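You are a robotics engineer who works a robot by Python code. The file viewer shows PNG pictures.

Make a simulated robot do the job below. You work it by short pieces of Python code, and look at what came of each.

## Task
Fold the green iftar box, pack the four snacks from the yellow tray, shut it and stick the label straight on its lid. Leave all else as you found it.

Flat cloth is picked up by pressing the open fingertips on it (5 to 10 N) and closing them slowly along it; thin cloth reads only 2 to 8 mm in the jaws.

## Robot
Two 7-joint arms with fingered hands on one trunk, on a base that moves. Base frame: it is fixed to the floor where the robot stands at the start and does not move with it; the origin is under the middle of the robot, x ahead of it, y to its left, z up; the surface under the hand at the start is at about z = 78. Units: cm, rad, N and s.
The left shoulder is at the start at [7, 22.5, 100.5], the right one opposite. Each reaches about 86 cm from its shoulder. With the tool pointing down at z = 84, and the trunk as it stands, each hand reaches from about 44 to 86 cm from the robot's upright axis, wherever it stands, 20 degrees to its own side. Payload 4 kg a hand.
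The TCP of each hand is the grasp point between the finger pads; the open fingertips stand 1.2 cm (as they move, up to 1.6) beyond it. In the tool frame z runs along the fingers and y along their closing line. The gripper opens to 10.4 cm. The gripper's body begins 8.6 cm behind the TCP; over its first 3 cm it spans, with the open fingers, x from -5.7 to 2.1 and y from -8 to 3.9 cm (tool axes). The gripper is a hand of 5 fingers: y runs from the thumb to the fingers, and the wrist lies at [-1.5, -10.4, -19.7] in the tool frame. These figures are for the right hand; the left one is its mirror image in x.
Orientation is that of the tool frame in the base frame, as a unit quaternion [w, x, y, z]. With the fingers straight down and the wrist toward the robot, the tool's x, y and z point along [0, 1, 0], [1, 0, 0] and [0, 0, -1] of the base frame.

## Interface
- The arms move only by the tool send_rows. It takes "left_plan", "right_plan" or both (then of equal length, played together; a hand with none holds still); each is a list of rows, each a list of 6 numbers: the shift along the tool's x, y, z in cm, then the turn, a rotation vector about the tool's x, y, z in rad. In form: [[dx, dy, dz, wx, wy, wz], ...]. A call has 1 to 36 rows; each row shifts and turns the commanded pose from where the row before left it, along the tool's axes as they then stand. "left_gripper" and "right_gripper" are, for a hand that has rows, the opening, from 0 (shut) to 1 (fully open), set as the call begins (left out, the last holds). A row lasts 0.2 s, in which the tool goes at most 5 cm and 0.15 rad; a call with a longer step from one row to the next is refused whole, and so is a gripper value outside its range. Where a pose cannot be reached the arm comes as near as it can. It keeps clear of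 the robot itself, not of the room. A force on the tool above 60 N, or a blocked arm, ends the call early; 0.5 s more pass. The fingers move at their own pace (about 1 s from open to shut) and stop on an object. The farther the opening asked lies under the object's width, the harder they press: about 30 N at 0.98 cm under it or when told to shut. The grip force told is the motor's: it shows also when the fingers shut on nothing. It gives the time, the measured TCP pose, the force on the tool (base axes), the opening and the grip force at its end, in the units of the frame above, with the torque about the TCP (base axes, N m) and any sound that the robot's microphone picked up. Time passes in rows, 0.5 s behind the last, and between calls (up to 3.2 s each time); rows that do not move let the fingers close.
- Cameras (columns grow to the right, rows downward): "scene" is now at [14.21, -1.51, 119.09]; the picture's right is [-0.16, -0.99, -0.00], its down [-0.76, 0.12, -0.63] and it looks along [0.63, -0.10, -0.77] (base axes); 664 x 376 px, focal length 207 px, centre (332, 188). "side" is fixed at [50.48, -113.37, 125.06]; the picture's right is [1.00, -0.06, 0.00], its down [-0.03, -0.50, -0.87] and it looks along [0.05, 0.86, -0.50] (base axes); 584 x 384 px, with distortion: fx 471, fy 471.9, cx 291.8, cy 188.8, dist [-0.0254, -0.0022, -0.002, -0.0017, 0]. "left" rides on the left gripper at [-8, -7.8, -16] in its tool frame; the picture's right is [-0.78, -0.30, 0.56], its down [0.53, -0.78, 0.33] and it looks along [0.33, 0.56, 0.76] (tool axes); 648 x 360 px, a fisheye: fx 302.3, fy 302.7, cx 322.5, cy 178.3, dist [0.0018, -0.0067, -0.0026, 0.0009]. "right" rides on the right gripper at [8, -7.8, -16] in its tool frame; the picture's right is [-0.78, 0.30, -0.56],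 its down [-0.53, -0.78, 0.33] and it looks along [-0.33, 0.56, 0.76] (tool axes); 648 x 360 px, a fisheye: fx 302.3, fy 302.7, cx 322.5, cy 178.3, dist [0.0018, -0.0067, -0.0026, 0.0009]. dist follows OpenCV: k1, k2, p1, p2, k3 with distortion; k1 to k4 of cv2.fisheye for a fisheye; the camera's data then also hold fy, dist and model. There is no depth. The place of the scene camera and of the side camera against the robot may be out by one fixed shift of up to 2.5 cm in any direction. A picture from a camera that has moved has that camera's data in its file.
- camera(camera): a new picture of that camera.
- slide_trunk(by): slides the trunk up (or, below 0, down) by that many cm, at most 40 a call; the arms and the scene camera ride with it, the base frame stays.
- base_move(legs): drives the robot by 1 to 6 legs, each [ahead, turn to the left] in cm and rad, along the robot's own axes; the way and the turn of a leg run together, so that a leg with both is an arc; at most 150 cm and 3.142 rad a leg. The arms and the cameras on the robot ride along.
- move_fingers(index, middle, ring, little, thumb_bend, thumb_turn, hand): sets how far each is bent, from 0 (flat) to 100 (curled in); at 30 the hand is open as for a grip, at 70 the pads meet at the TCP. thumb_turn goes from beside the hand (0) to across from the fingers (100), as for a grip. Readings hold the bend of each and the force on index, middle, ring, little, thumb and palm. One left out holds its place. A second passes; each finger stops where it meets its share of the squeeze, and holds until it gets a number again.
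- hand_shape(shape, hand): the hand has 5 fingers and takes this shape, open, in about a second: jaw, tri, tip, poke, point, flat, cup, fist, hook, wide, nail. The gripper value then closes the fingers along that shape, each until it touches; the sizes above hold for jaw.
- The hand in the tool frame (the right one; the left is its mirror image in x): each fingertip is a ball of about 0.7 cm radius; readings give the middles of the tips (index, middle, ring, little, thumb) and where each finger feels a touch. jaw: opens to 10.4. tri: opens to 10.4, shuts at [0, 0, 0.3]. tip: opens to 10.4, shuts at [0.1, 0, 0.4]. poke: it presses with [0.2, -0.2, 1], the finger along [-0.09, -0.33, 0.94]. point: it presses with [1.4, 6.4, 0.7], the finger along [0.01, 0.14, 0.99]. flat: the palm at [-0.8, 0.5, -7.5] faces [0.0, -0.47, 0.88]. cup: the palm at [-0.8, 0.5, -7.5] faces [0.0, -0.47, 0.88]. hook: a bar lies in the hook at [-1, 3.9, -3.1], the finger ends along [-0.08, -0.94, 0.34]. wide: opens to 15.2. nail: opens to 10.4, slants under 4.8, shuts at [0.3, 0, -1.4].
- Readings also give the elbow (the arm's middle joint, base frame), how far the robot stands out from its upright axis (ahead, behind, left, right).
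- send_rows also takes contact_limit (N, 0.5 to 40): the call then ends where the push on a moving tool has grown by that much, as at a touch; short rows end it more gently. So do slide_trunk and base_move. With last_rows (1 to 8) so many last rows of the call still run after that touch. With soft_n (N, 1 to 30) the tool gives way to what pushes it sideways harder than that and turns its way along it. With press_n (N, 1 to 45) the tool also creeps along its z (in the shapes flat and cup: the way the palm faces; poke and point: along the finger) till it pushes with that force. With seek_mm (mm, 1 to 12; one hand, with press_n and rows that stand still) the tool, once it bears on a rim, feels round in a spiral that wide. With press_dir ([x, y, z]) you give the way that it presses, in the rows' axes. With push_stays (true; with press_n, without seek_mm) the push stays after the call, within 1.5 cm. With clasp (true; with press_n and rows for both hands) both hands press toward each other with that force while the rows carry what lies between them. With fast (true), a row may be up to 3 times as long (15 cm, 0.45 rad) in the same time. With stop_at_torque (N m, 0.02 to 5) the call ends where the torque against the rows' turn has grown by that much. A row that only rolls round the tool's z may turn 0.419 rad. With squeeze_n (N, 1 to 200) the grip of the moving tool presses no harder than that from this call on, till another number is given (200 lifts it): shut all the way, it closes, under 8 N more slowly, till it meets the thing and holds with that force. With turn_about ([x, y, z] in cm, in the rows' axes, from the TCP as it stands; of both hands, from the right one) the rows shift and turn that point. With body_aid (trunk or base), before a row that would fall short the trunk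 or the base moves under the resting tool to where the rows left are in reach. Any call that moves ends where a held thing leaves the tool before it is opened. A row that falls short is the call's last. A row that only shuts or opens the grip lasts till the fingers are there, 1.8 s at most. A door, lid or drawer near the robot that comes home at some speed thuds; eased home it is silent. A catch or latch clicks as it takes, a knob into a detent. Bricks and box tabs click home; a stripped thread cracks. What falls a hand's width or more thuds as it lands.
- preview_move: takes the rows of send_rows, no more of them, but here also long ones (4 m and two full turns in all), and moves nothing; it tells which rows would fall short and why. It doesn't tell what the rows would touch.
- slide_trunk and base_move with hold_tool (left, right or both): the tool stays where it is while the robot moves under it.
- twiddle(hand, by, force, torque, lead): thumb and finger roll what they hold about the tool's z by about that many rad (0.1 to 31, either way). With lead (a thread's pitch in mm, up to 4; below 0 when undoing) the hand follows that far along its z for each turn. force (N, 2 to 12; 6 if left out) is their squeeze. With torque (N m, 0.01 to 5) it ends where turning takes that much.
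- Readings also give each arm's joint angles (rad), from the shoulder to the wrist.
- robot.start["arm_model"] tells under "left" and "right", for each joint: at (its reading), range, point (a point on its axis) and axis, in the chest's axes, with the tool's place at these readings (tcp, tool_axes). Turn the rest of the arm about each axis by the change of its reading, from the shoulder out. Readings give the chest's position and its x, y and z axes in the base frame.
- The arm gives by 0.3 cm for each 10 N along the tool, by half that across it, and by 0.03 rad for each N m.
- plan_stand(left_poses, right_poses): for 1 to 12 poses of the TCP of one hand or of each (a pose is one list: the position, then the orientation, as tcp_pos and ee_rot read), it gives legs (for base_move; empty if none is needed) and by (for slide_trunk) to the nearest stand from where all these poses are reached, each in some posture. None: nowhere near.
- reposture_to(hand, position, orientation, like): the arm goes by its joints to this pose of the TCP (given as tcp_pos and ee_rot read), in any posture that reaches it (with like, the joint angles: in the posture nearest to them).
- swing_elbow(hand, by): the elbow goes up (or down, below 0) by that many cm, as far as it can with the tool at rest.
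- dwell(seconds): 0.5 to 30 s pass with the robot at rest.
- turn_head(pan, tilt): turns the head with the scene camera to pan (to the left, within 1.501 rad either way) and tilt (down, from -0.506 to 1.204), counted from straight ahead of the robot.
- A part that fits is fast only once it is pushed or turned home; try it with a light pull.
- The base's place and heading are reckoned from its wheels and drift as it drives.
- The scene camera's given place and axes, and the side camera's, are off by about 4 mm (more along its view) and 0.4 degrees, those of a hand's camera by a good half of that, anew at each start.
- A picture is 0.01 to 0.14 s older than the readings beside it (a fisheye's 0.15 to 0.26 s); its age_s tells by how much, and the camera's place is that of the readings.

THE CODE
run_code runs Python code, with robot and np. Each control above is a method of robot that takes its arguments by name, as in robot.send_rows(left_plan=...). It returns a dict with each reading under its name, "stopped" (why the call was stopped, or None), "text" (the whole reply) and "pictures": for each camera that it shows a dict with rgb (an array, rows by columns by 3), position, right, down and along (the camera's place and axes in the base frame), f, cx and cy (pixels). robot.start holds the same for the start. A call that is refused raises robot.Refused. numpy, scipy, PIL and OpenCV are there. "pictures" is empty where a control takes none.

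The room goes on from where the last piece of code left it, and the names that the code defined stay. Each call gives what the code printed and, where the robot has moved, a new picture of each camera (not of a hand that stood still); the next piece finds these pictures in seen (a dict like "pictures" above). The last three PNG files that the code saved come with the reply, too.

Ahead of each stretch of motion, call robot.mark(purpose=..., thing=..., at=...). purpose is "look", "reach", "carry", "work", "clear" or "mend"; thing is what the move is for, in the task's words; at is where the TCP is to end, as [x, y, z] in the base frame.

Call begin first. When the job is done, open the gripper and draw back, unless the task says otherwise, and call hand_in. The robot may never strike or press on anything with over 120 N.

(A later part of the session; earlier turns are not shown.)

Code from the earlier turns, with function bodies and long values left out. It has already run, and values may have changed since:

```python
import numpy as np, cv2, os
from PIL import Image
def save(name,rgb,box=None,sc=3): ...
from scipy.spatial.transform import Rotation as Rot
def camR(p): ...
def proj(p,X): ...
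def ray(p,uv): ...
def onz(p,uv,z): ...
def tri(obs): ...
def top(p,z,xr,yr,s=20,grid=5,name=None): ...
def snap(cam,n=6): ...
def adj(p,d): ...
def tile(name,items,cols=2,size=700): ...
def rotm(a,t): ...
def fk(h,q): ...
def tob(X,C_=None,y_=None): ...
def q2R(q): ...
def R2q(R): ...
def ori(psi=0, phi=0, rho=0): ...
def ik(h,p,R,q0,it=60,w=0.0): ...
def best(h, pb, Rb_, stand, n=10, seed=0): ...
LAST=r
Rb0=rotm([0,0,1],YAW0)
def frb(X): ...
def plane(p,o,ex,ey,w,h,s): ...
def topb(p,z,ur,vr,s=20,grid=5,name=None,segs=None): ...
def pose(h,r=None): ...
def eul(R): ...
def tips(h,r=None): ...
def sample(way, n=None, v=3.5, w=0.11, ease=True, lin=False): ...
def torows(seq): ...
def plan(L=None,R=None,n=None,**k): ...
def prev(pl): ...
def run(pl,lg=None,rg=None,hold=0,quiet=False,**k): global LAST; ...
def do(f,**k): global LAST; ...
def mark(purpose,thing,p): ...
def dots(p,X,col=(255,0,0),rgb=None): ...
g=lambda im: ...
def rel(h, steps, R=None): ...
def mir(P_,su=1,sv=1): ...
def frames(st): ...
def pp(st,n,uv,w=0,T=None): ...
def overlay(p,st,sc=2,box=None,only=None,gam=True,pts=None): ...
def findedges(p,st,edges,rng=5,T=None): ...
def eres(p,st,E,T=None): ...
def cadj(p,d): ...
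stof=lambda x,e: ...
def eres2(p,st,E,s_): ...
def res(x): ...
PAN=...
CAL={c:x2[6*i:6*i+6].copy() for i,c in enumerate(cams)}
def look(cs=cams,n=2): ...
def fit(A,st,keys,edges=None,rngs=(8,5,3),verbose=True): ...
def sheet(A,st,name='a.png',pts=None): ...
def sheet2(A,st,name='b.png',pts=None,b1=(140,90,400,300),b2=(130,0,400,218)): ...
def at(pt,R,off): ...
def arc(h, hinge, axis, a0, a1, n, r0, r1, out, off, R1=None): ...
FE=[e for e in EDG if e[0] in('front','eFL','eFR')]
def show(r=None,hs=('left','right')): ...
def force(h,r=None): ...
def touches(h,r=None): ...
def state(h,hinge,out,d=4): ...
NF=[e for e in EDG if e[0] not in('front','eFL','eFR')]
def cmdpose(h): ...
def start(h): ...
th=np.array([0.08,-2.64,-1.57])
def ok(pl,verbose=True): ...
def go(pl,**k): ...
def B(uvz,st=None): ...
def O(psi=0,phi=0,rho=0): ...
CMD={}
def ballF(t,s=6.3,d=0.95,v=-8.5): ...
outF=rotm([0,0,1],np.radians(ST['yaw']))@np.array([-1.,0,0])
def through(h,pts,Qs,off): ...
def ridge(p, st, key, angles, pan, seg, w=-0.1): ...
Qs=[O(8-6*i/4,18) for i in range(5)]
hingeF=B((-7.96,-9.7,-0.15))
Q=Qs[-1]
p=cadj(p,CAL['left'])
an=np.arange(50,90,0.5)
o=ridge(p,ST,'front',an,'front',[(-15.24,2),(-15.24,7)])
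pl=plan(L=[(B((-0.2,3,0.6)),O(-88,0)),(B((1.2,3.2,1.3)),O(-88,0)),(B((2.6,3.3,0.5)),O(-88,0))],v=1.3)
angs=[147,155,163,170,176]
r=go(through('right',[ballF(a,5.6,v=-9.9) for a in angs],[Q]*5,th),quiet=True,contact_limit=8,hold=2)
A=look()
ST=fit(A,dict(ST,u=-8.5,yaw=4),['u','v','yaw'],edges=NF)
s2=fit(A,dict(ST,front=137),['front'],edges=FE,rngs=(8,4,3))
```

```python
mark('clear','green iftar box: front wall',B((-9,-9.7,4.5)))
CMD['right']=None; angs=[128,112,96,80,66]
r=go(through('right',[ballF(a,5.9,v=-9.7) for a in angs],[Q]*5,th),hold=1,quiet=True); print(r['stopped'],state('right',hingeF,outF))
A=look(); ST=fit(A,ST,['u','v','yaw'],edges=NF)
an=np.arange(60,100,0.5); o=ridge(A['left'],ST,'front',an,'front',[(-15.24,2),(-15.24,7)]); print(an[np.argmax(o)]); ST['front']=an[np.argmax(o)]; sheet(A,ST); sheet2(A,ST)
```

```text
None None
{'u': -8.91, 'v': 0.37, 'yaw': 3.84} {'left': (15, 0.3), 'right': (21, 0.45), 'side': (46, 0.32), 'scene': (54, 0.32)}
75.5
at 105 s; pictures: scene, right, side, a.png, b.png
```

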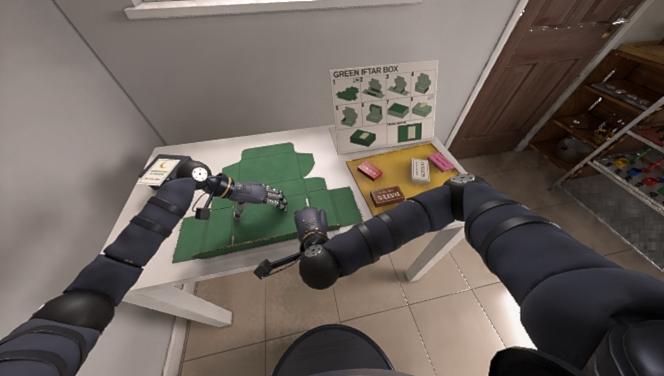

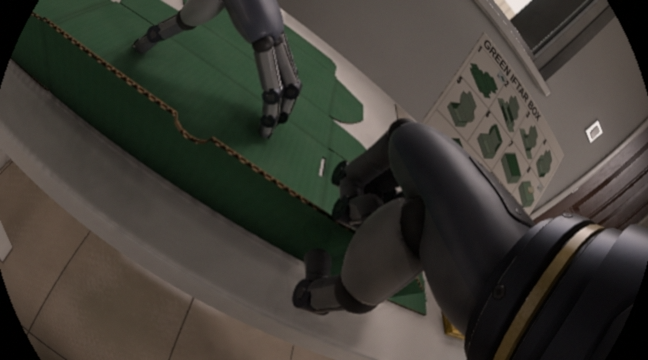

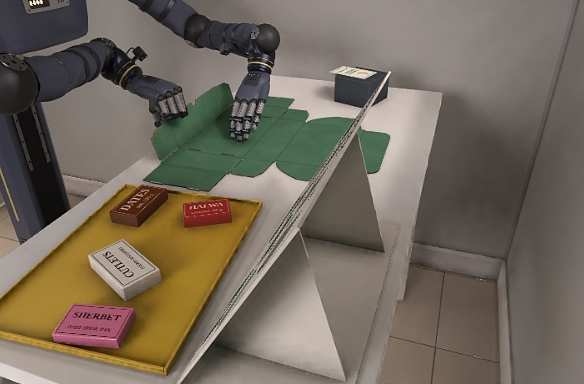

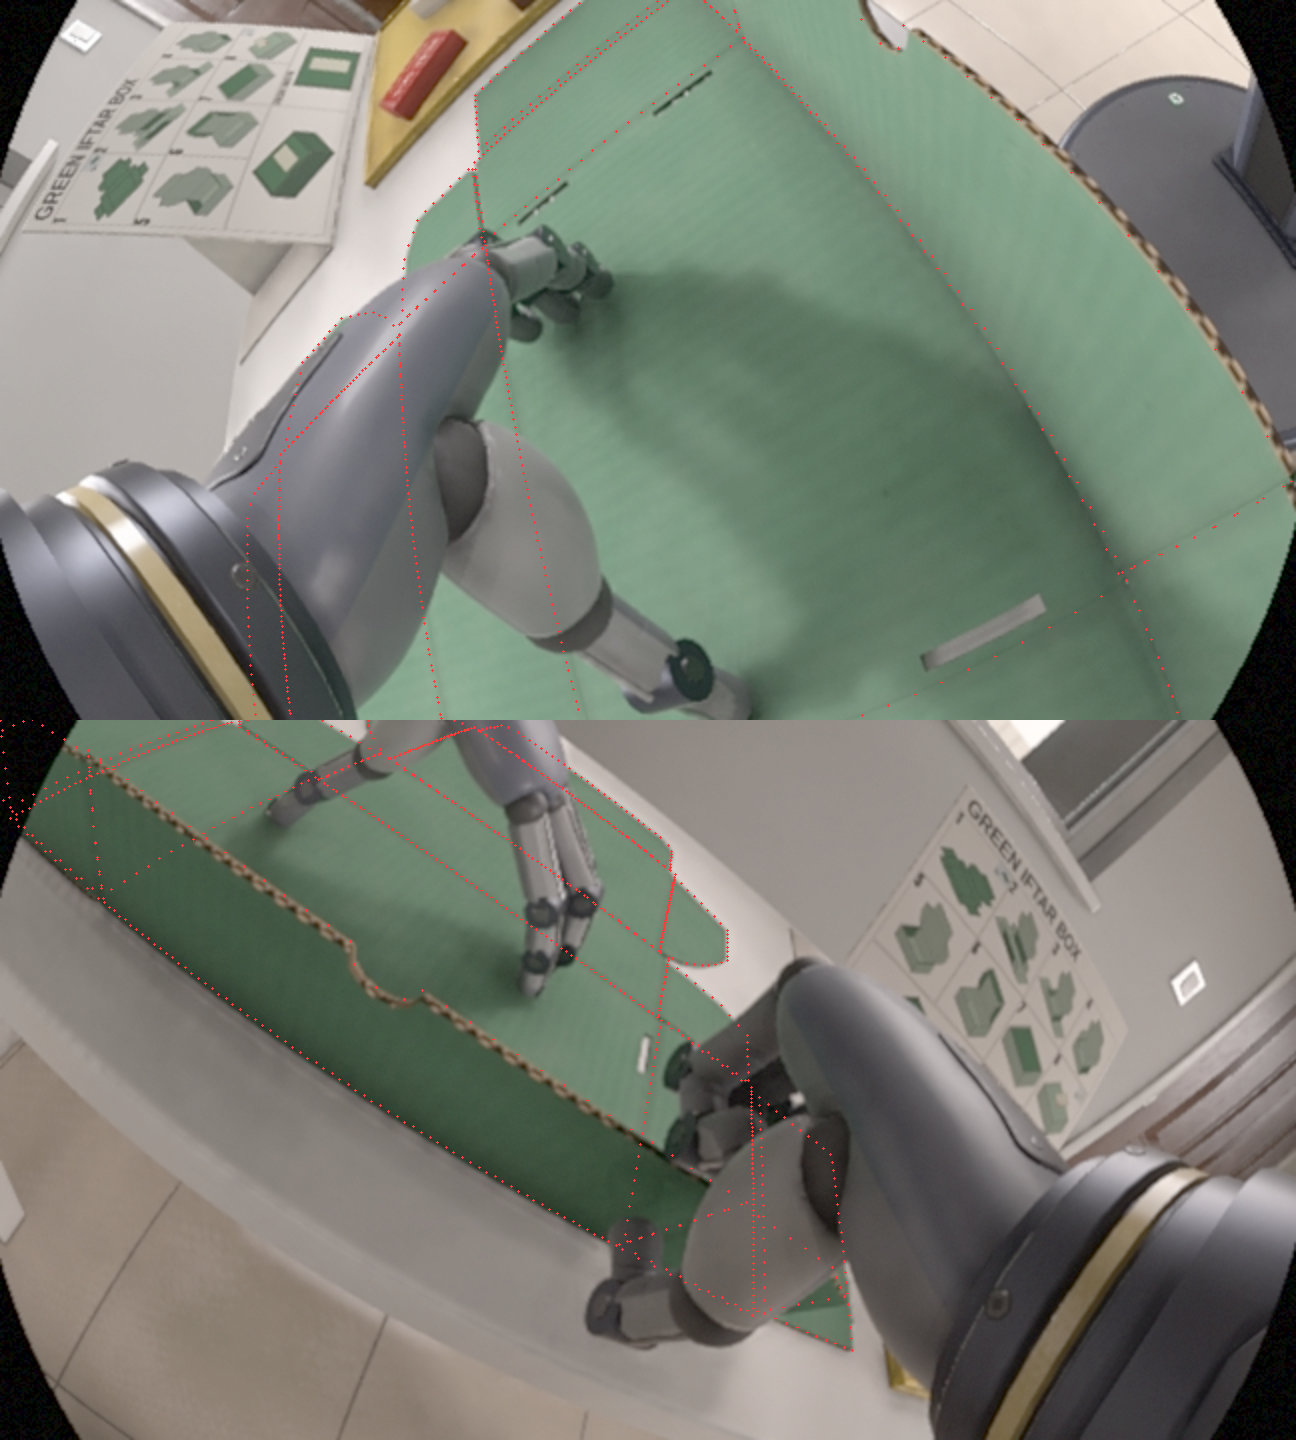

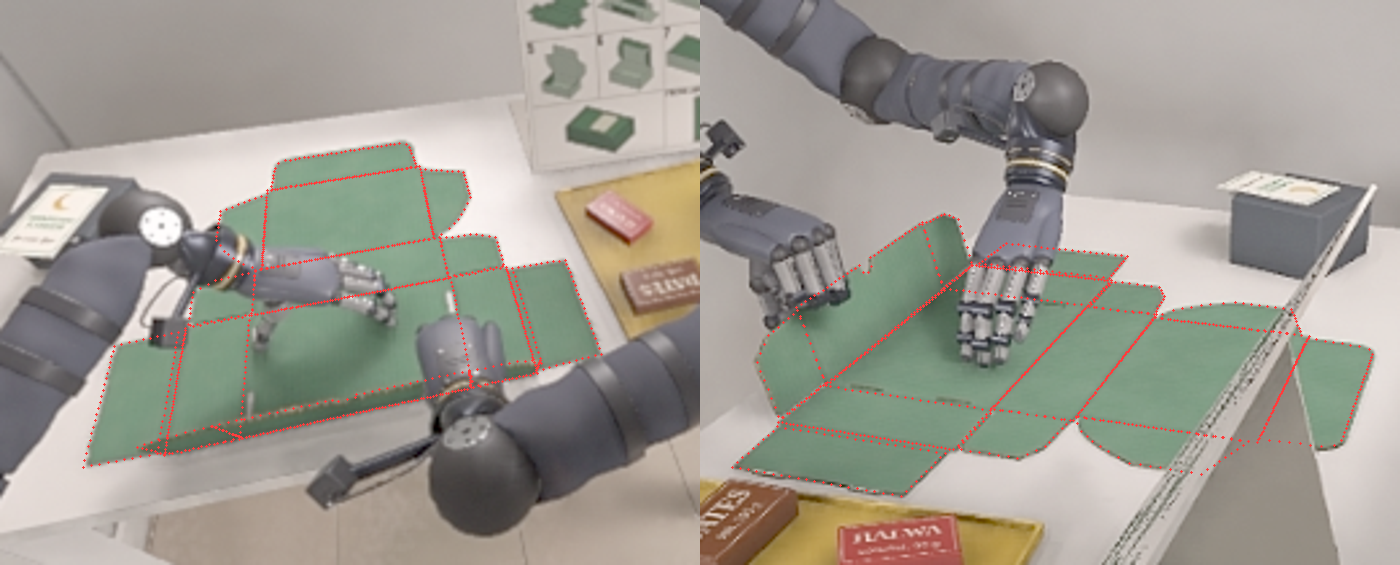

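```python
def chain(base,tip,L,sgn,k=0.7):
    base=np.array(base,float); tip=np.array(tip,float); d=np.linalg.norm(tip-base); lo,hi=0,2.0
    def pts(b):
        a=np.cumsum([0,b,k*b]); return np.cumsum(np.c_[np.cos(a),np.sin(a)]*np.array(L)[:,None],0)
    for _ in range(20):
        m=(lo+hi)/2
        if np.linalg.norm(pts(m)[-1])>d: lo=m
        else: hi=m
    q=pts(lo); e=q[-1]/np.linalg.norm(q[-1]); al=q@e*d/np.linalg.norm(q[-1]); off=np.abs(q@np.array([-e[1],e[0]]))
    u=(tip-base)/d; n=np.cross(u,[1,0,0])*sgn; n/=np.linalg.norm(n)+1e-9
    return [base]+[base+a*u+o*n for a,o in zip(al,off)]
def hand(h,tp=None):
    tp=np.array(LAST[h+'_fingertips'] if tp is None else tp,float).copy(); m=1 if h=='right' else -1; tp[:,0]*=m; S=[]
    for i,(b,L) in enumerate([((0.8,3.6,-8.5),(4.4,2.8,2.0)),((-1.1,3.6,-8.7),(4.7,2.9,2.0)),((-2.8,3.1,-8.7),(4.6,2.8,2.0)),((-4.4,2.2,-8.4),(3.6,2.1,1.8)),((0,-2.8,-9),(3.9,3.4,2.3))]):
        c=chain(b,tp[i],L,1 if i<4 else -1,0.7 if i<4 else 1.5); rr=[0.95,0.85,0.8,0.72] if i<4 else [1.8,1.15,0.9,0.75]
        for j in range(3):
            for t in (0,0.33,0.67): S.append((*(c[j]*(1-t)+c[j+1]*t),rr[j]*(1-t)+rr[j+1]*t,i))
        S.append((*c[3],rr[3],i))
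    for x_ in (-4.2,-2.6,-1,0.8):
        for t in (0,0.25,0.5,0.75,1): S.append((x_,-4.2+t*6.2,-11.6+t*2.5,1.7-0.3*t,5))
    S+=[(-1.5,-5.8,-13.6,3.2,6),(-1.5,-7.8,-16.2,3.3,6),(-1.5,-10.4,-19.7,4.6,6),(8.2,-8.3,-16.8,2.3,7),(5,-8.3,-16.8,1.2,7),(2.5,-8.3,-16.8,1.2,7)]
    S=np.array(S); S[:,0]*=m; return S
PARTS=['index','middle','ring','little','thumb','palm','wrist','cam']
def place(S,p,R): W=S.copy(); W[:,:3]=S[:,:3]@R.T+p; return W
def polydist(poly,q):
    poly=np.array(poly); a=poly; b=np.roll(poly,-1,0); ab=b-a
    t=np.clip(((q[:,None]-a)*ab).sum(2)/(ab*ab).sum(1),0,1); d=np.linalg.norm(q[:,None]-a-t[...,None]*ab,axis=2).min(1)
    c=((a[:,1]>q[:,None,1])!=(b[:,1]>q[:,None,1]))&(q[:,None,0]<ab[:,0]*(q[:,None,1]-a[:,1])/(ab[:,1]+1e-12)+a[:,0])
    return np.where(c.sum(1)%2==1,0,d)
OBS={'disp':([(7.0,31.2),(17.6,28.4),(21,40.5),(10.4,43.3)],7.6),'label':([(3.5,34),(9,32.5),(11,41),(5.5,42.5)],7.6),'tray':([(11.6,-27.8),(-15.8,-31.2),(-10.5,-68),(17,-64)],1.3),'halwa':([(9,-33),(0,-31.5),(-2,-40),(7,-41)],3.3),'dates':([(-5,-32),(-13,-32),(-13,-45),(-5,-45)],3.8),'table':([(-24,46),(-20,-70),(41,-68),(35,48)],-0.3)}
def clear(W,st,skip=(),lim=1.5):
    T=frames(st); out={}
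    for n,(par,hg,poly) in PAN.items():
        if n in skip: continue
        q=(W[:,:3]-T[n][1])@T[n][0]; d=np.hypot(polydist(poly,q[:,:2]),q[:,2]+0.11)-0.11-W[:,3]; i=d.argmin()
        if d[i]<lim: out[n]=(round(float(d[i]),1),PARTS[int(W[i,4])])
    for n,(poly,zt) in OBS.items():
        if n in skip: continue
        d=np.hypot(polydist(poly,W[:,:2]),np.clip(W[:,2]-zt,0,None))-W[:,3]; i=d.argmin()
        if d[i]<lim: out[n]=(round(float(d[i]),1),PARTS[int(W[i,4])])
    nb=np.cross([13.7,1.1,26.4],[2.5,-42,0]); nb/=np.linalg.norm(nb); nb*=-np.sign(nb[0]); v=W[:,:3]-np.array([17.8,-25.2,0])
    d=np.sqrt((v@nb)**2+np.clip(v[:,1]-0.04*v[:,2],0,None)**2+np.clip(v[:,2]-26.4,0,None)**2)-W[:,3]; i=d.argmin()
    if d[i]<lim+1: out['board']=(round(float(d[i]),1),PARTS[int(W[i,4])])
    return out
def hh(W1,W2):
    d=np.linalg.norm(W1[:,None,:3]-W2[None,:,:3],axis=2)-W1[:,None,3]-W2[None,:,3]; i,j=np.unravel_index(d.argmin(),d.shape); return round(float(d[i,j]),1),PARTS[int(W1[i,4])],PARTS[int(W2[j,4])]
def check(pl,st,tp={},skip=(),lim=1.0):
    n=len(list(pl.values())[0]); S={h:hand(h,tp.get(h)) for h in ['left','right']}
    for i in range(1,n):
        W={h:place(S[h],*(pl[h][i] if h in pl else pose(h))) for h in S}; s_=st[i-1] if isinstance(st,list) else st
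        o={h[0]:clear(W[h],s_,skip,lim) for h in pl}; o={k:v for k,v in o.items() if v}; d=hh(W['left'],W['right'])
        if o or d[0]<2.5: print(i,o,d if d[0]<2.5 else '')
for h in ['left','right']: print(h,clear(place(hand(h),*pose(h)),ST))
CMD={}
pl=plan(L=[(B((2,3.5,2.5)),O(-86,0)),(B((-3,5,8)),O(-60,5)),(B((-10.2,4.5,10.5)),O(-15,12))],R=[(B((-9,-11,8)),O(5,16)),(B((0,-19,10)),O(30,10)),(B((7,-23,9)),O(50,8))])
check(pl,ST); print(ok(pl))
```

```text
left {'base': (-0.0, 'thumb'), 'outL': (1.0, 'thumb'), 'table': (0.2, 'thumb')}
right {'front': (0.3, 'ring'), 'eFR': (0.4, 'ring')}
1 {'l': {'base': (0.7, 'middle'), 'table': (0.9, 'middle')}} 
PREVIEW: left hand would fall short: row 14, 15 (row 14: joint 4 at its end (1 is at the shoulder); short by 0.5 cm and 0.035 rad; the last pose is in reach with the trunk moved by 5.0 cm; with body_aid the robot looks for a place from which the rows are in reach)
False
at 105 s; pictures: scene, side
```

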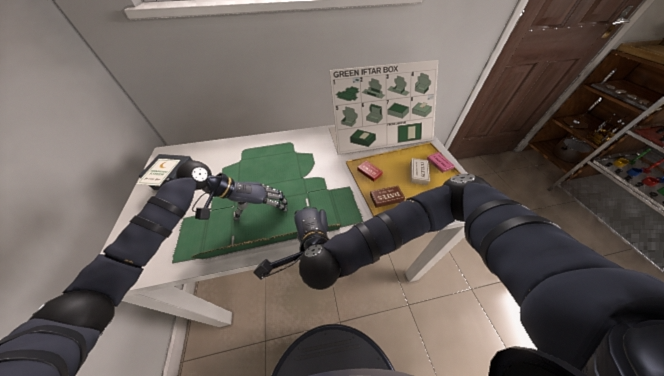

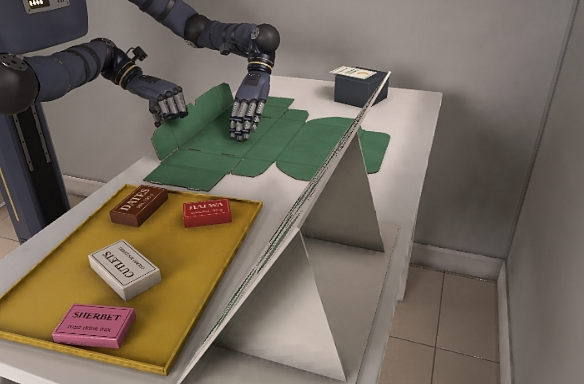

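```python
def wallpt(t,s,v): t=np.radians(t); return B((-7.96-s*np.cos(t),v,-0.15+s*np.sin(t)))
for v,psi,phi0,phi1 in [(-5,-4,8,-5),(-5,-15,8,-5),(-8,-4,8,-3),(3,-4,4,-10)]:
    g0=wallpt(90-phi0,4.8,v)
    pl=plan(L=[(B((2,3.5,2.5)),O(-86,0)),(B((-3,2,8)),O(-50,3)),(g0+[-1,0,5],O(psi,phi0)),(g0,O(psi,phi0)),(g0+[2,0,11],O(psi,phi1))])
    print(v,psi,ok(pl))
```

```text
-5 -4 True
-5 -15 True
PREVIEW: left hand would fall short: row 17 (row 17: the arm would meet the other arm; short by 2.2 cm and 0.0 rad; another posture of the arm reaches the last pose; with body_aid the robot looks for a place from which the rows are in reach)
-8 -4 False
3 -4 True
at 105 s; pictures: scene, side
```

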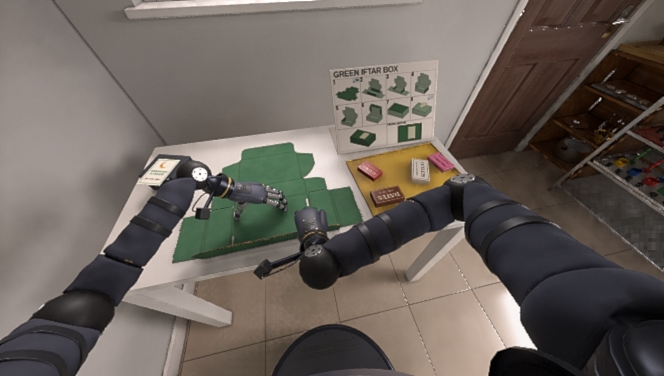

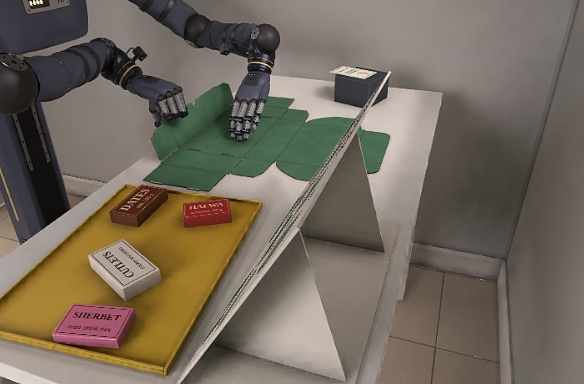

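```python
mark('reach','green iftar box: front wall and lid',wallpt(82,4.8,0))
g0=wallpt(82,4.8,0); QL=O(-2,7)
pl=plan(L=[(B((2.3,3.5,2.5)),O(-86,0)),(B((-3,3,8)),O(-50,3)),(g0+[-1.2,0,6],QL)],R=[(B((-9,-12,8.5)),O(8,16)),(B((0,-21,11)),O(30,10)),(B((6,-25,10)),O(50,8))])
check(pl,ST)
r=go(pl,lg=0.7,quiet=True); print(r['stopped'])
if r['stopped']:
    r=go(plan(L=[(B((-3,3,8)),O(-50,3)),(g0+[-1.2,0,6],QL)],R=[(B((-9,-12,8.5)),O(8,16)),(B((0,-21,11)),O(30,10)),(B((6,-25,10)),O(50,8))]),quiet=True)
do('hand_shape',shape='flat',hand='right'); do('hand_shape',shape='tri',hand='left'); show(); print(LAST['right_fingertips'],LAST['right_bend'],LAST['left_fingertips'])
```

```text
1 {'l': {'base': (0.8, 'middle')}} 
None
t: 111.2
left p [-18.53  -0.38  10.74] eul [1.  5.7 2.1] F [-0.4  0.3  0.4] w 9.92 ff [0.0, 0.1, 0.1, 0.0, 0.1, 0.1] q [0.42, 0.42, -0.82, 2.44, 0.0, -1.95, 0.89] el [-39.  24.  11.]
   tips [[-12.58, -1.15, 11.01], [-12.7, 0.65, 10.94], [-19.82, 1.9, 16.07], [-20.0, 3.13, 16.44], [-24.44, -0.47, 9.97]] touch {}
right p [ -1.32 -24.03   9.91] eul [53.8  8.  -0. ] F [-0.2 -0.4 -0.2] w 9.61 ff [0.0, 0.0, 0.0, 0.0, 0.0, 0.1] q [1.61, 0.82, -1.95, 1.67, 1.72, -0.45, -0.2] el [-28. -56.  39.]
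   tips [[3.15, -15.86, 13.65], [5.56, -16.44, 13.36], [6.89, -18.45, 13.65], [7.15, -21.7, 14.5], [-1.66, -17.65, 15.38]] touch {}
[[1.21, 9.67, -2.41], [-1.08, 10.57, -1.99], [-3.33, 9.78, -2.4], [-5.47, 7.45, -3.58], [4.04, 5.67, -4.73]] [1.0, 0.0, 0.0, 1.0, 32.0, 0.0] [[-0.86, 5.93, 0.29], [0.93, 5.83, 0.41], [2.5, -0.73, -5.34], [3.74, -0.85, -5.68], [-0.01, -5.96, 0.18]]
at 111 s; pictures: scene, right, left, side
```

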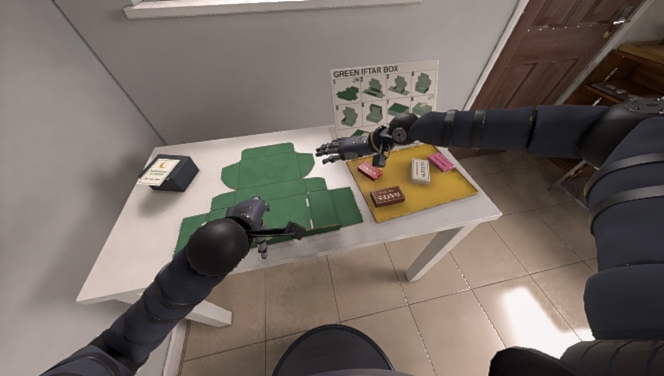

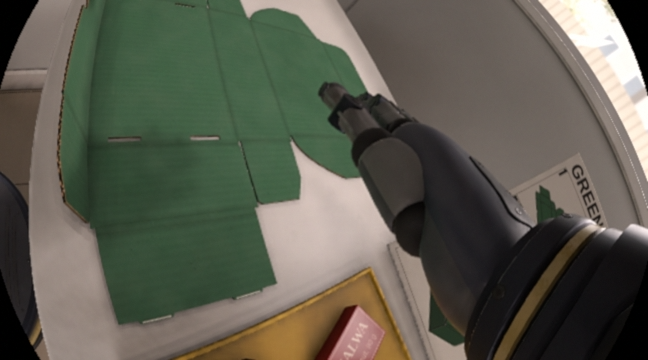

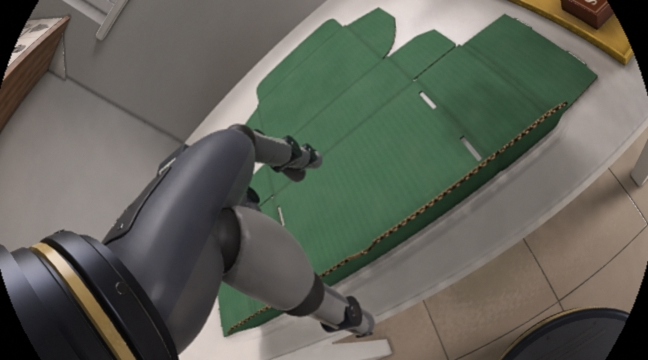

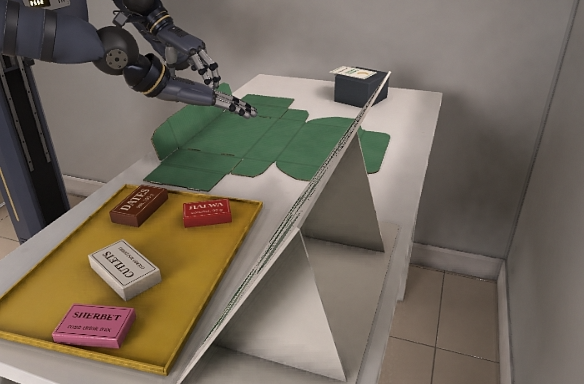

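```python
do('move_fingers',hand='right',thumb_bend=80,thumb_turn=25); CMD={}
g0=wallpt(77,4.7,0); QL=O(0,9)
mark('reach','green iftar box: front wall',g0)
pl=plan(L=[(g0+[-0.6,0,2.6],QL),(g0,QL)],v=1.5); check(pl,ST,tp={'left':[[-0.7,2.6,0.35],[0.9,2.6,0.4],[2.5,-0.73,-5.34],[3.74,-0.85,-5.68],[0,-2.7,0.25]]})
r=go(pl,lg=0.3)
r=run(rel('left',[(0,0,0)]),lg=0,squeeze_n=18); print(LAST['right_fingertips'],LAST['right_bend'],LAST['left_fingertips'])
```

```text
6 {'l': {'front': (0.6, 'ring')}} 
t: 114.2
left p [-17.97  -0.09   4.27] eul [ 3.9  9.1 -0.1] F [-0.8  1.  -0.4] w 2.99 ff [0.0, 0.0, 0.0, 0.0, 0.1, 0.1] q [0.26, 0.5, -0.88, 2.34, -0.17, -1.67, 1.01] el [-44.  26.  10.]
   tips [[-15.83, -0.73, 4.29], [-15.96, 0.95, 4.38], [-19.68, 2.37, 9.71], [-19.95, 3.39, 10.32], [-19.69, -0.32, 3.72]] touch {}
t: 115.7
left p [-17.97  -0.12   4.29] eul [ 3.9  9.1 -0.1] F [ 0.1 -0.   0.2] w 0.02 ff [6.2, 6.6, 0.1, 0.0, 12.6, 0.1] q [0.26, 0.5, -0.88, 2.34, -0.17, -1.67, 1.01] el [-44.  26.  10.]
   tips [[-17.26, -0.93, 3.97], [-17.33, 0.72, 3.99], [-19.71, 2.26, 9.77], [-20.02, 3.37, 10.5], [-18.57, -0.21, 3.9]] touch {0: [-17.73, -1.03, 3.92], 1: [-17.82, 0.68, 3.83], 4: [-18.13, -0.15, 4.1]}
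[[1.21, 9.67, -2.41], [-1.08, 10.57, -1.99], [-3.33, 9.78, -2.4], [-5.47, 7.45, -3.58], [6.83, 1.87, -3.44]] [1.0, 0.0, 0.0, 1.0, 80.0, 25.0] [[-0.86, 0.59, 0.42], [0.79, 0.63, 0.4], [2.48, -0.69, -5.66], [3.61, -0.81, -6.42], [-0.05, -0.66, 0.29]]
at 116 s; pictures: scene, right, left, side
```

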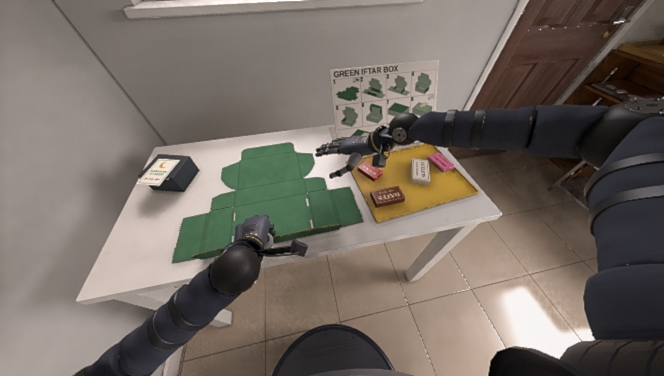

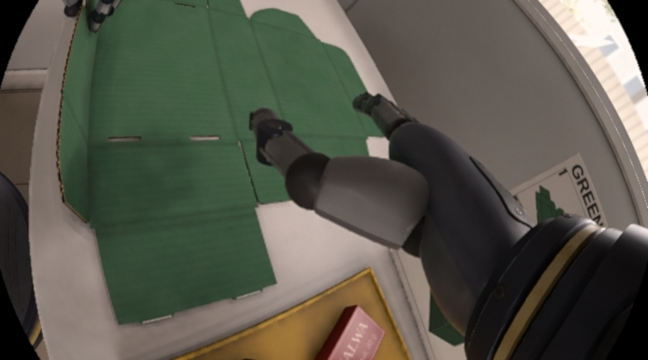

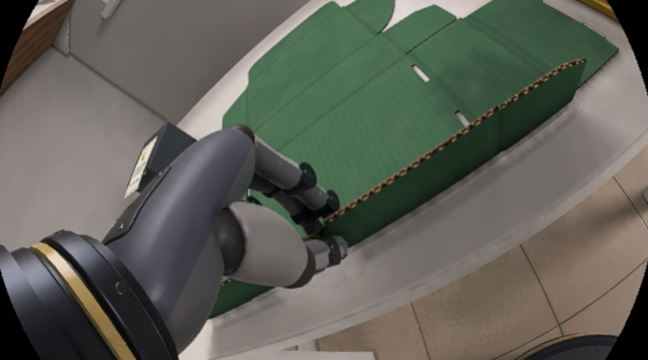

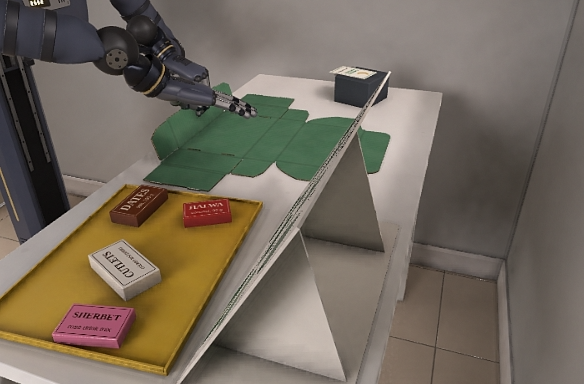

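```python
do('move_fingers',hand='right',thumb_bend=100,thumb_turn=100); CMD['right']=None
A=look(); ST=fit(A,ST,['u','v','yaw'],edges=NF); ST['front']=80
def tilt(st,ang,piv):
    # blank turned by ang about the line U=piv (front up for ang>0)
    a=np.radians(ang); d=rotm([0,0,1],np.radians(st['yaw']))@np.array([piv*(1-np.cos(a)),0,0])
    return dict(st,ry=ang,u=st['u']+d[0],v=st['v']+d[1],z=piv*np.sin(a))
def carry(h,st0,sts,part='base',frac=1.0):
    p,Q=start(h); R0_,t0=frames(st0)[part]; seq=[(p,Q)]
    for s_ in sts:
        R1,t1=frames(s_)[part]; D=R1@R0_.T; seq.append((D@(p-t0)+t1,Rot.from_rotvec(frac*Rot.from_matrix(D).as_rotvec()).as_matrix()@Q))
    return {h:seq}
sts=[tilt(ST,a,37) for a in (1,3,5.5,8,10.5,13,15,16)]
pl=carry('left',ST,sts,frac=0.85); print(pl['left'][-1][0],eul(pl['left'][-1][1]))
mark('work','green iftar box: lift the near end',pl['left'][-1][0])
r=go(pl); STflat=dict(ST); STup=sts[-1]; print(LAST['right_fingertips'],LAST['right_bend'])
A=look(); STup=fit(A,dict(STup,back=1,lid=1),['u','v','yaw','z','ry','back','lid'],edges=NF); sheet(A,STup); sheet2(A,STup)
```

```text
{'u': -8.9, 'v': 0.36, 'yaw': 3.75} {'left': (28, 0.65), 'right': (39, 0.53), 'side': (51, 0.34), 'scene': (70, 0.24)}
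[-14.89718736  -0.03561237  16.94442115] [ 3.83866937 -4.5999831   0.02164346]
t: 119.1
left p [-1.487e+01 -1.000e-02  1.699e+01] eul [ 4.  -4.4  0.1] F [ 1.   0.2 -1.4] w 0.02 ff [8.6, 8.7, 0.0, 0.0, 17.0, 0.0] q [0.93, 0.54, -0.92, 2.28, 0.66, -2.01, 1.24] el [-28.  28.  22.]
   tips [[-14.26, -0.75, 16.53], [-14.37, 1.0, 16.65], [-15.02, 2.51, 23.52], [-15.19, 3.75, 24.14], [-15.62, 0.04, 16.78]] touch {0: [-14.77, -0.8, 16.59], 1: [-14.85, 0.91, 16.53], 4: [-15.2, 0.03, 16.78]}
[[1.21, 9.67, -2.41], [-1.08, 10.57, -1.99], [-3.33, 9.78, -2.4], [-5.47, 7.45, -3.58], [3.84, 4.09, -4.7]] [1.0, 0.0, 0.0, 0.0, 98.0, 6.0]
{'u': -7.69, 'v': 0.51, 'yaw': 3.8, 'z': 10.1, 'ry': 18.33, 'back': 2.39, 'lid': 1.28} {'left': (22, 0.59), 'right': (19, 0.69), 'side': (38, 0.66), 'scene': (37, 0.24)}
at 119 s; pictures: scene, right, left, side, a.png, b.png
```

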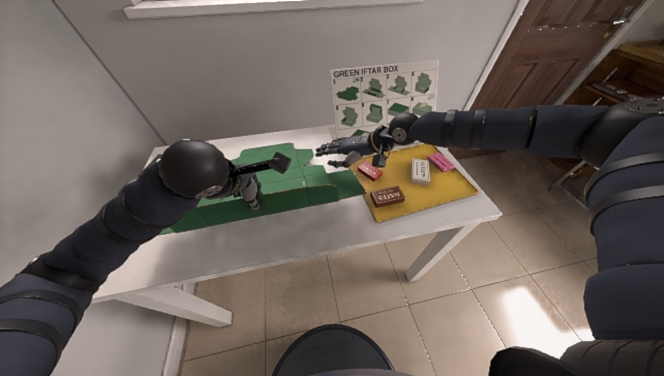

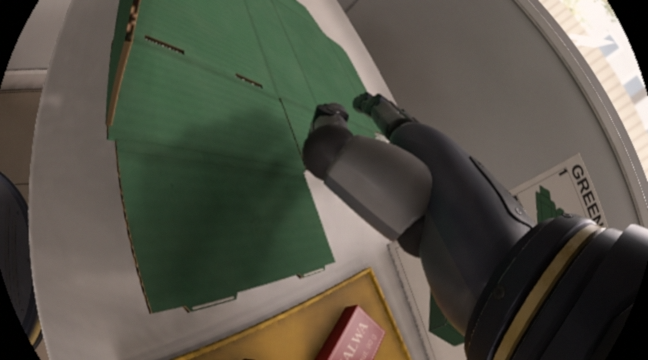

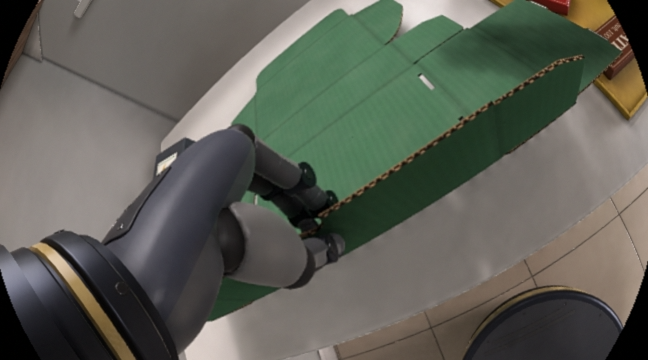

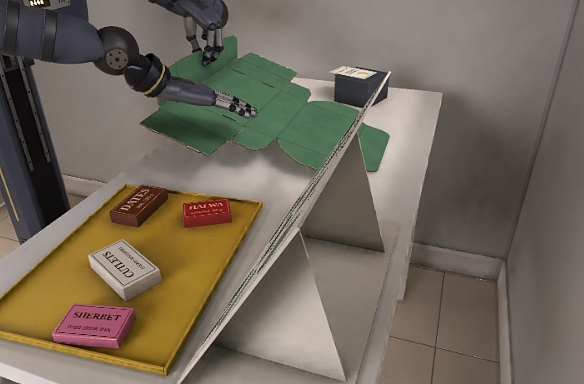

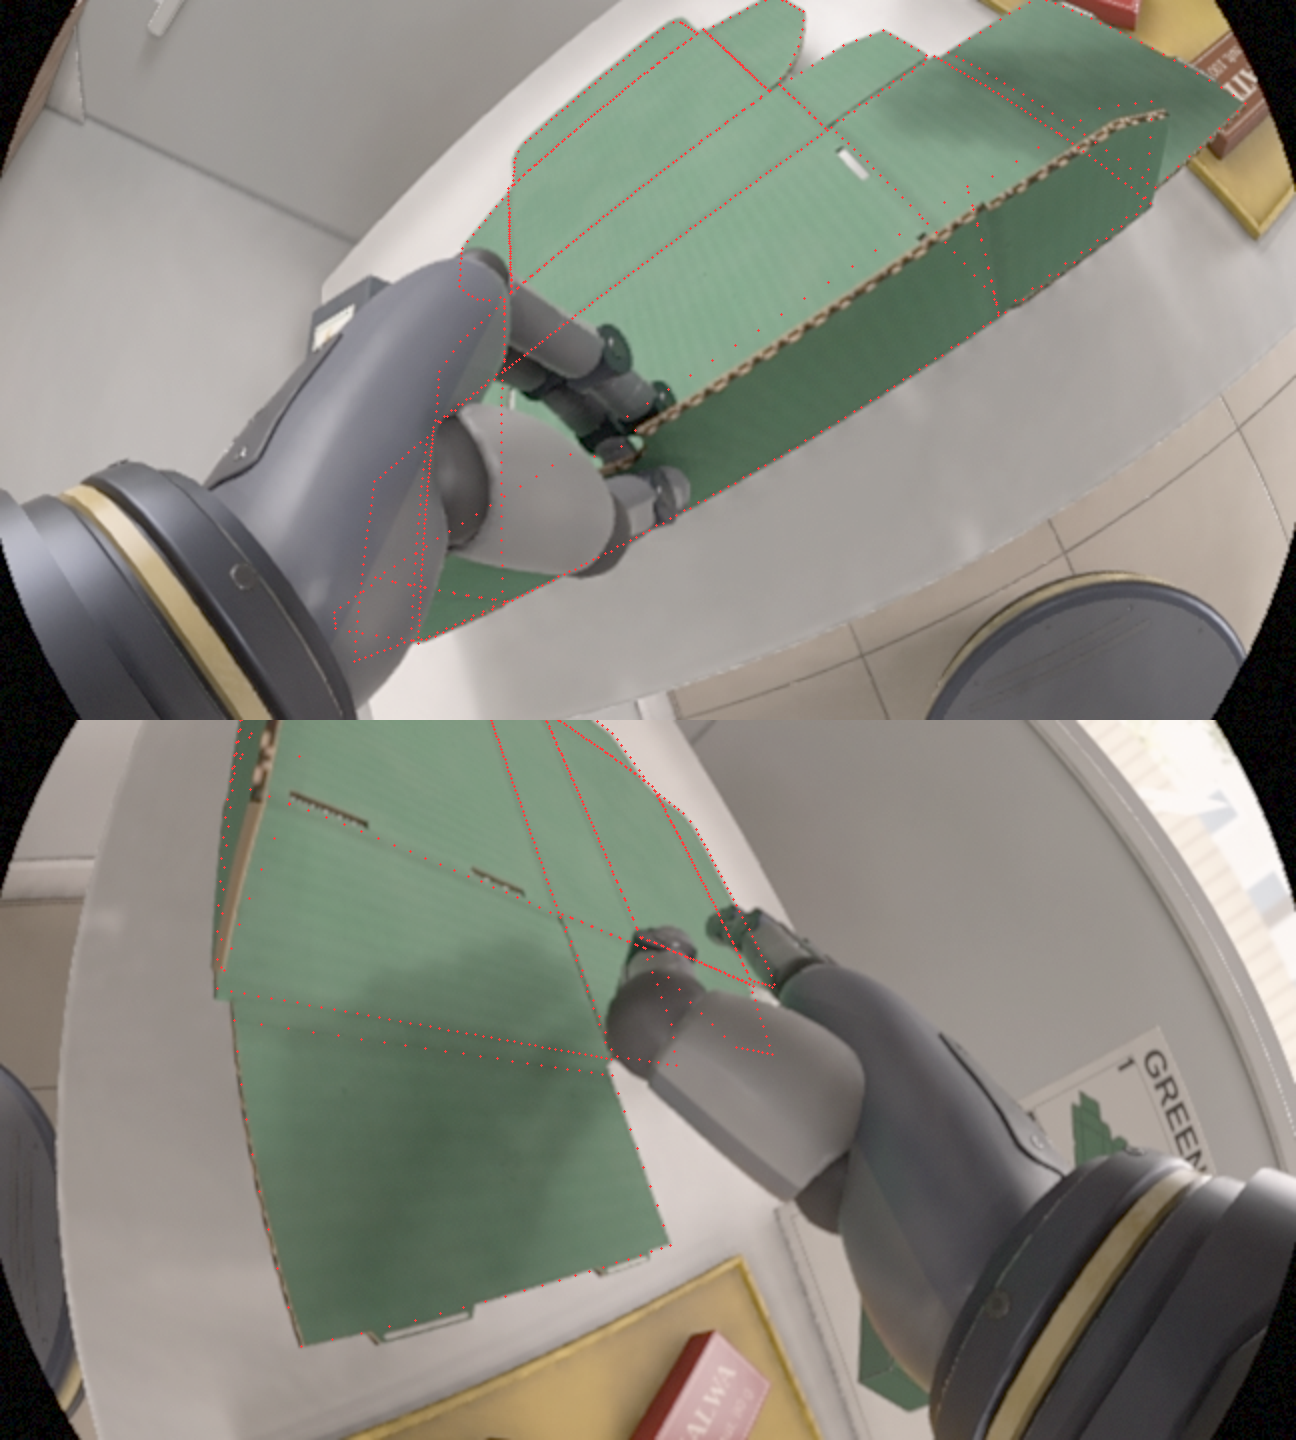

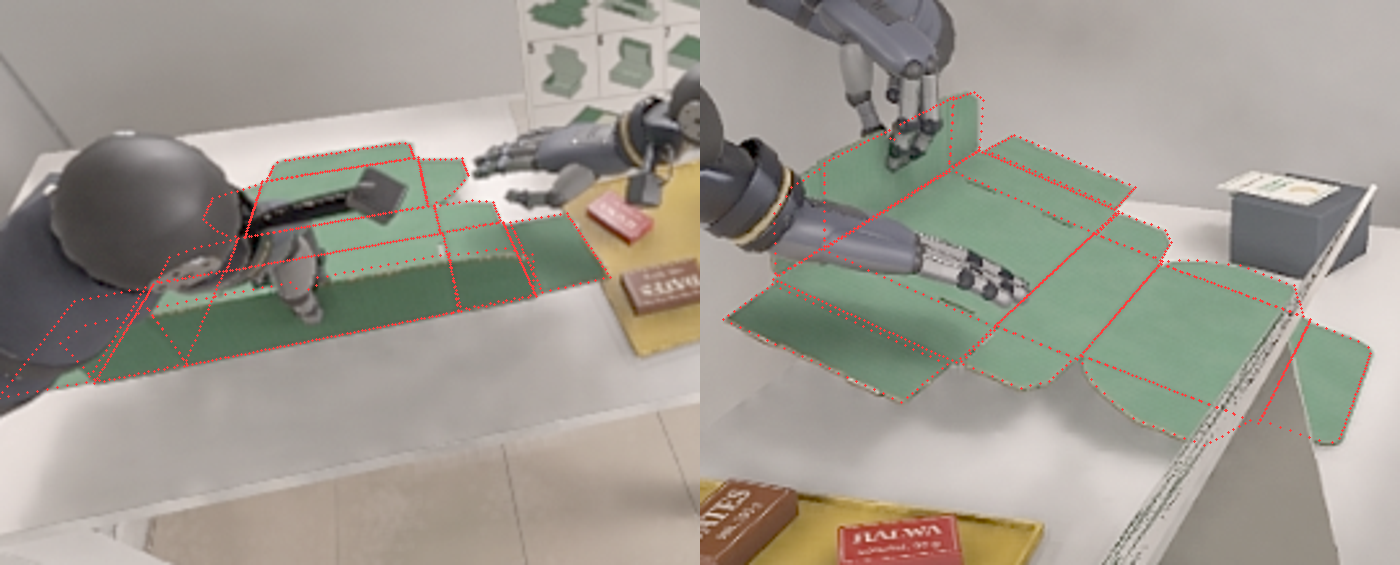

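```python
do('dwell',seconds=0.5); print(LAST['right_fingertips'],LAST['right_bend'],LAST['right_finger forces'])
pR,RR=pose('right')
for n,(a,b) in dict(M=((352,160),(327,150)),I=((339,164),(327,113))).items():
    X,e=tri([(A['scene'],a),(A['right'],b)]); print(n,(RR.T@(tob(X)-pR)).round(1),e)
for n,uv,x_ in [('litM',(160+(912-700)/2.593-30,262/2.593),-4.6),('litP',(130+(962-700)/2.593,287/2.593),-5.1),('ringM',(130+(918-700)/2.593,245/2.593),-2.9)]:
    d=RR.T@Rb0.T@ray(A['side'],uv); o=RR.T@(tob(A['side']['position'])-pR); print(n,(o+d*(x_-o[0])/d[0]).round(1))
W=place(hand('right'),pR,RR)
def drawW(p,W,box,sc):
    im=np.array(Image.fromarray(g(p['rgb'])).crop(box).resize((int((box[2]-box[0])*sc),int((box[3]-box[1])*sc)),Image.BICUBIC))
    for (u,v),w in zip((proj(p,frb(W[:,:3]))-box[:2])*sc,W): cv2.circle(im,(int(u),int(v)),int(w[3]*p['f']*sc/abs((frb(w[:3])-p['position'])@p['along'])),(255,255,0),1)
    return im
Image.fromarray(drawW(A['side'],W,(80,20,280,140),6)).save('a.png'); Image.fromarray(drawW(A['scene'],W,(305,105,425,185),10)).save('b.png')
```

```text
[[1.21, 9.67, -2.41], [-1.08, 10.57, -1.99], [-3.33, 9.78, -2.4], [-5.47, 7.45, -3.58], [3.72, 4.1, -4.79]] [1.0, 0.0, 0.0, 0.0, 97.0, 6.0] [0.1, 0.1, 0.0, 0.0, 0.0, 0.1]
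M [  5.1  -2.4 -10. ] [0.49, 0.49]
I [ 5.1  0.9 -7.4] [0.09, 0.09]
litM [-4.6  1.9 -8.2]
litP [-5.1  4.8 -5.5]
ringM [-2.9  3.1 -8.5]
at 120 s; pictures: scene, side, a.png, b.png
```

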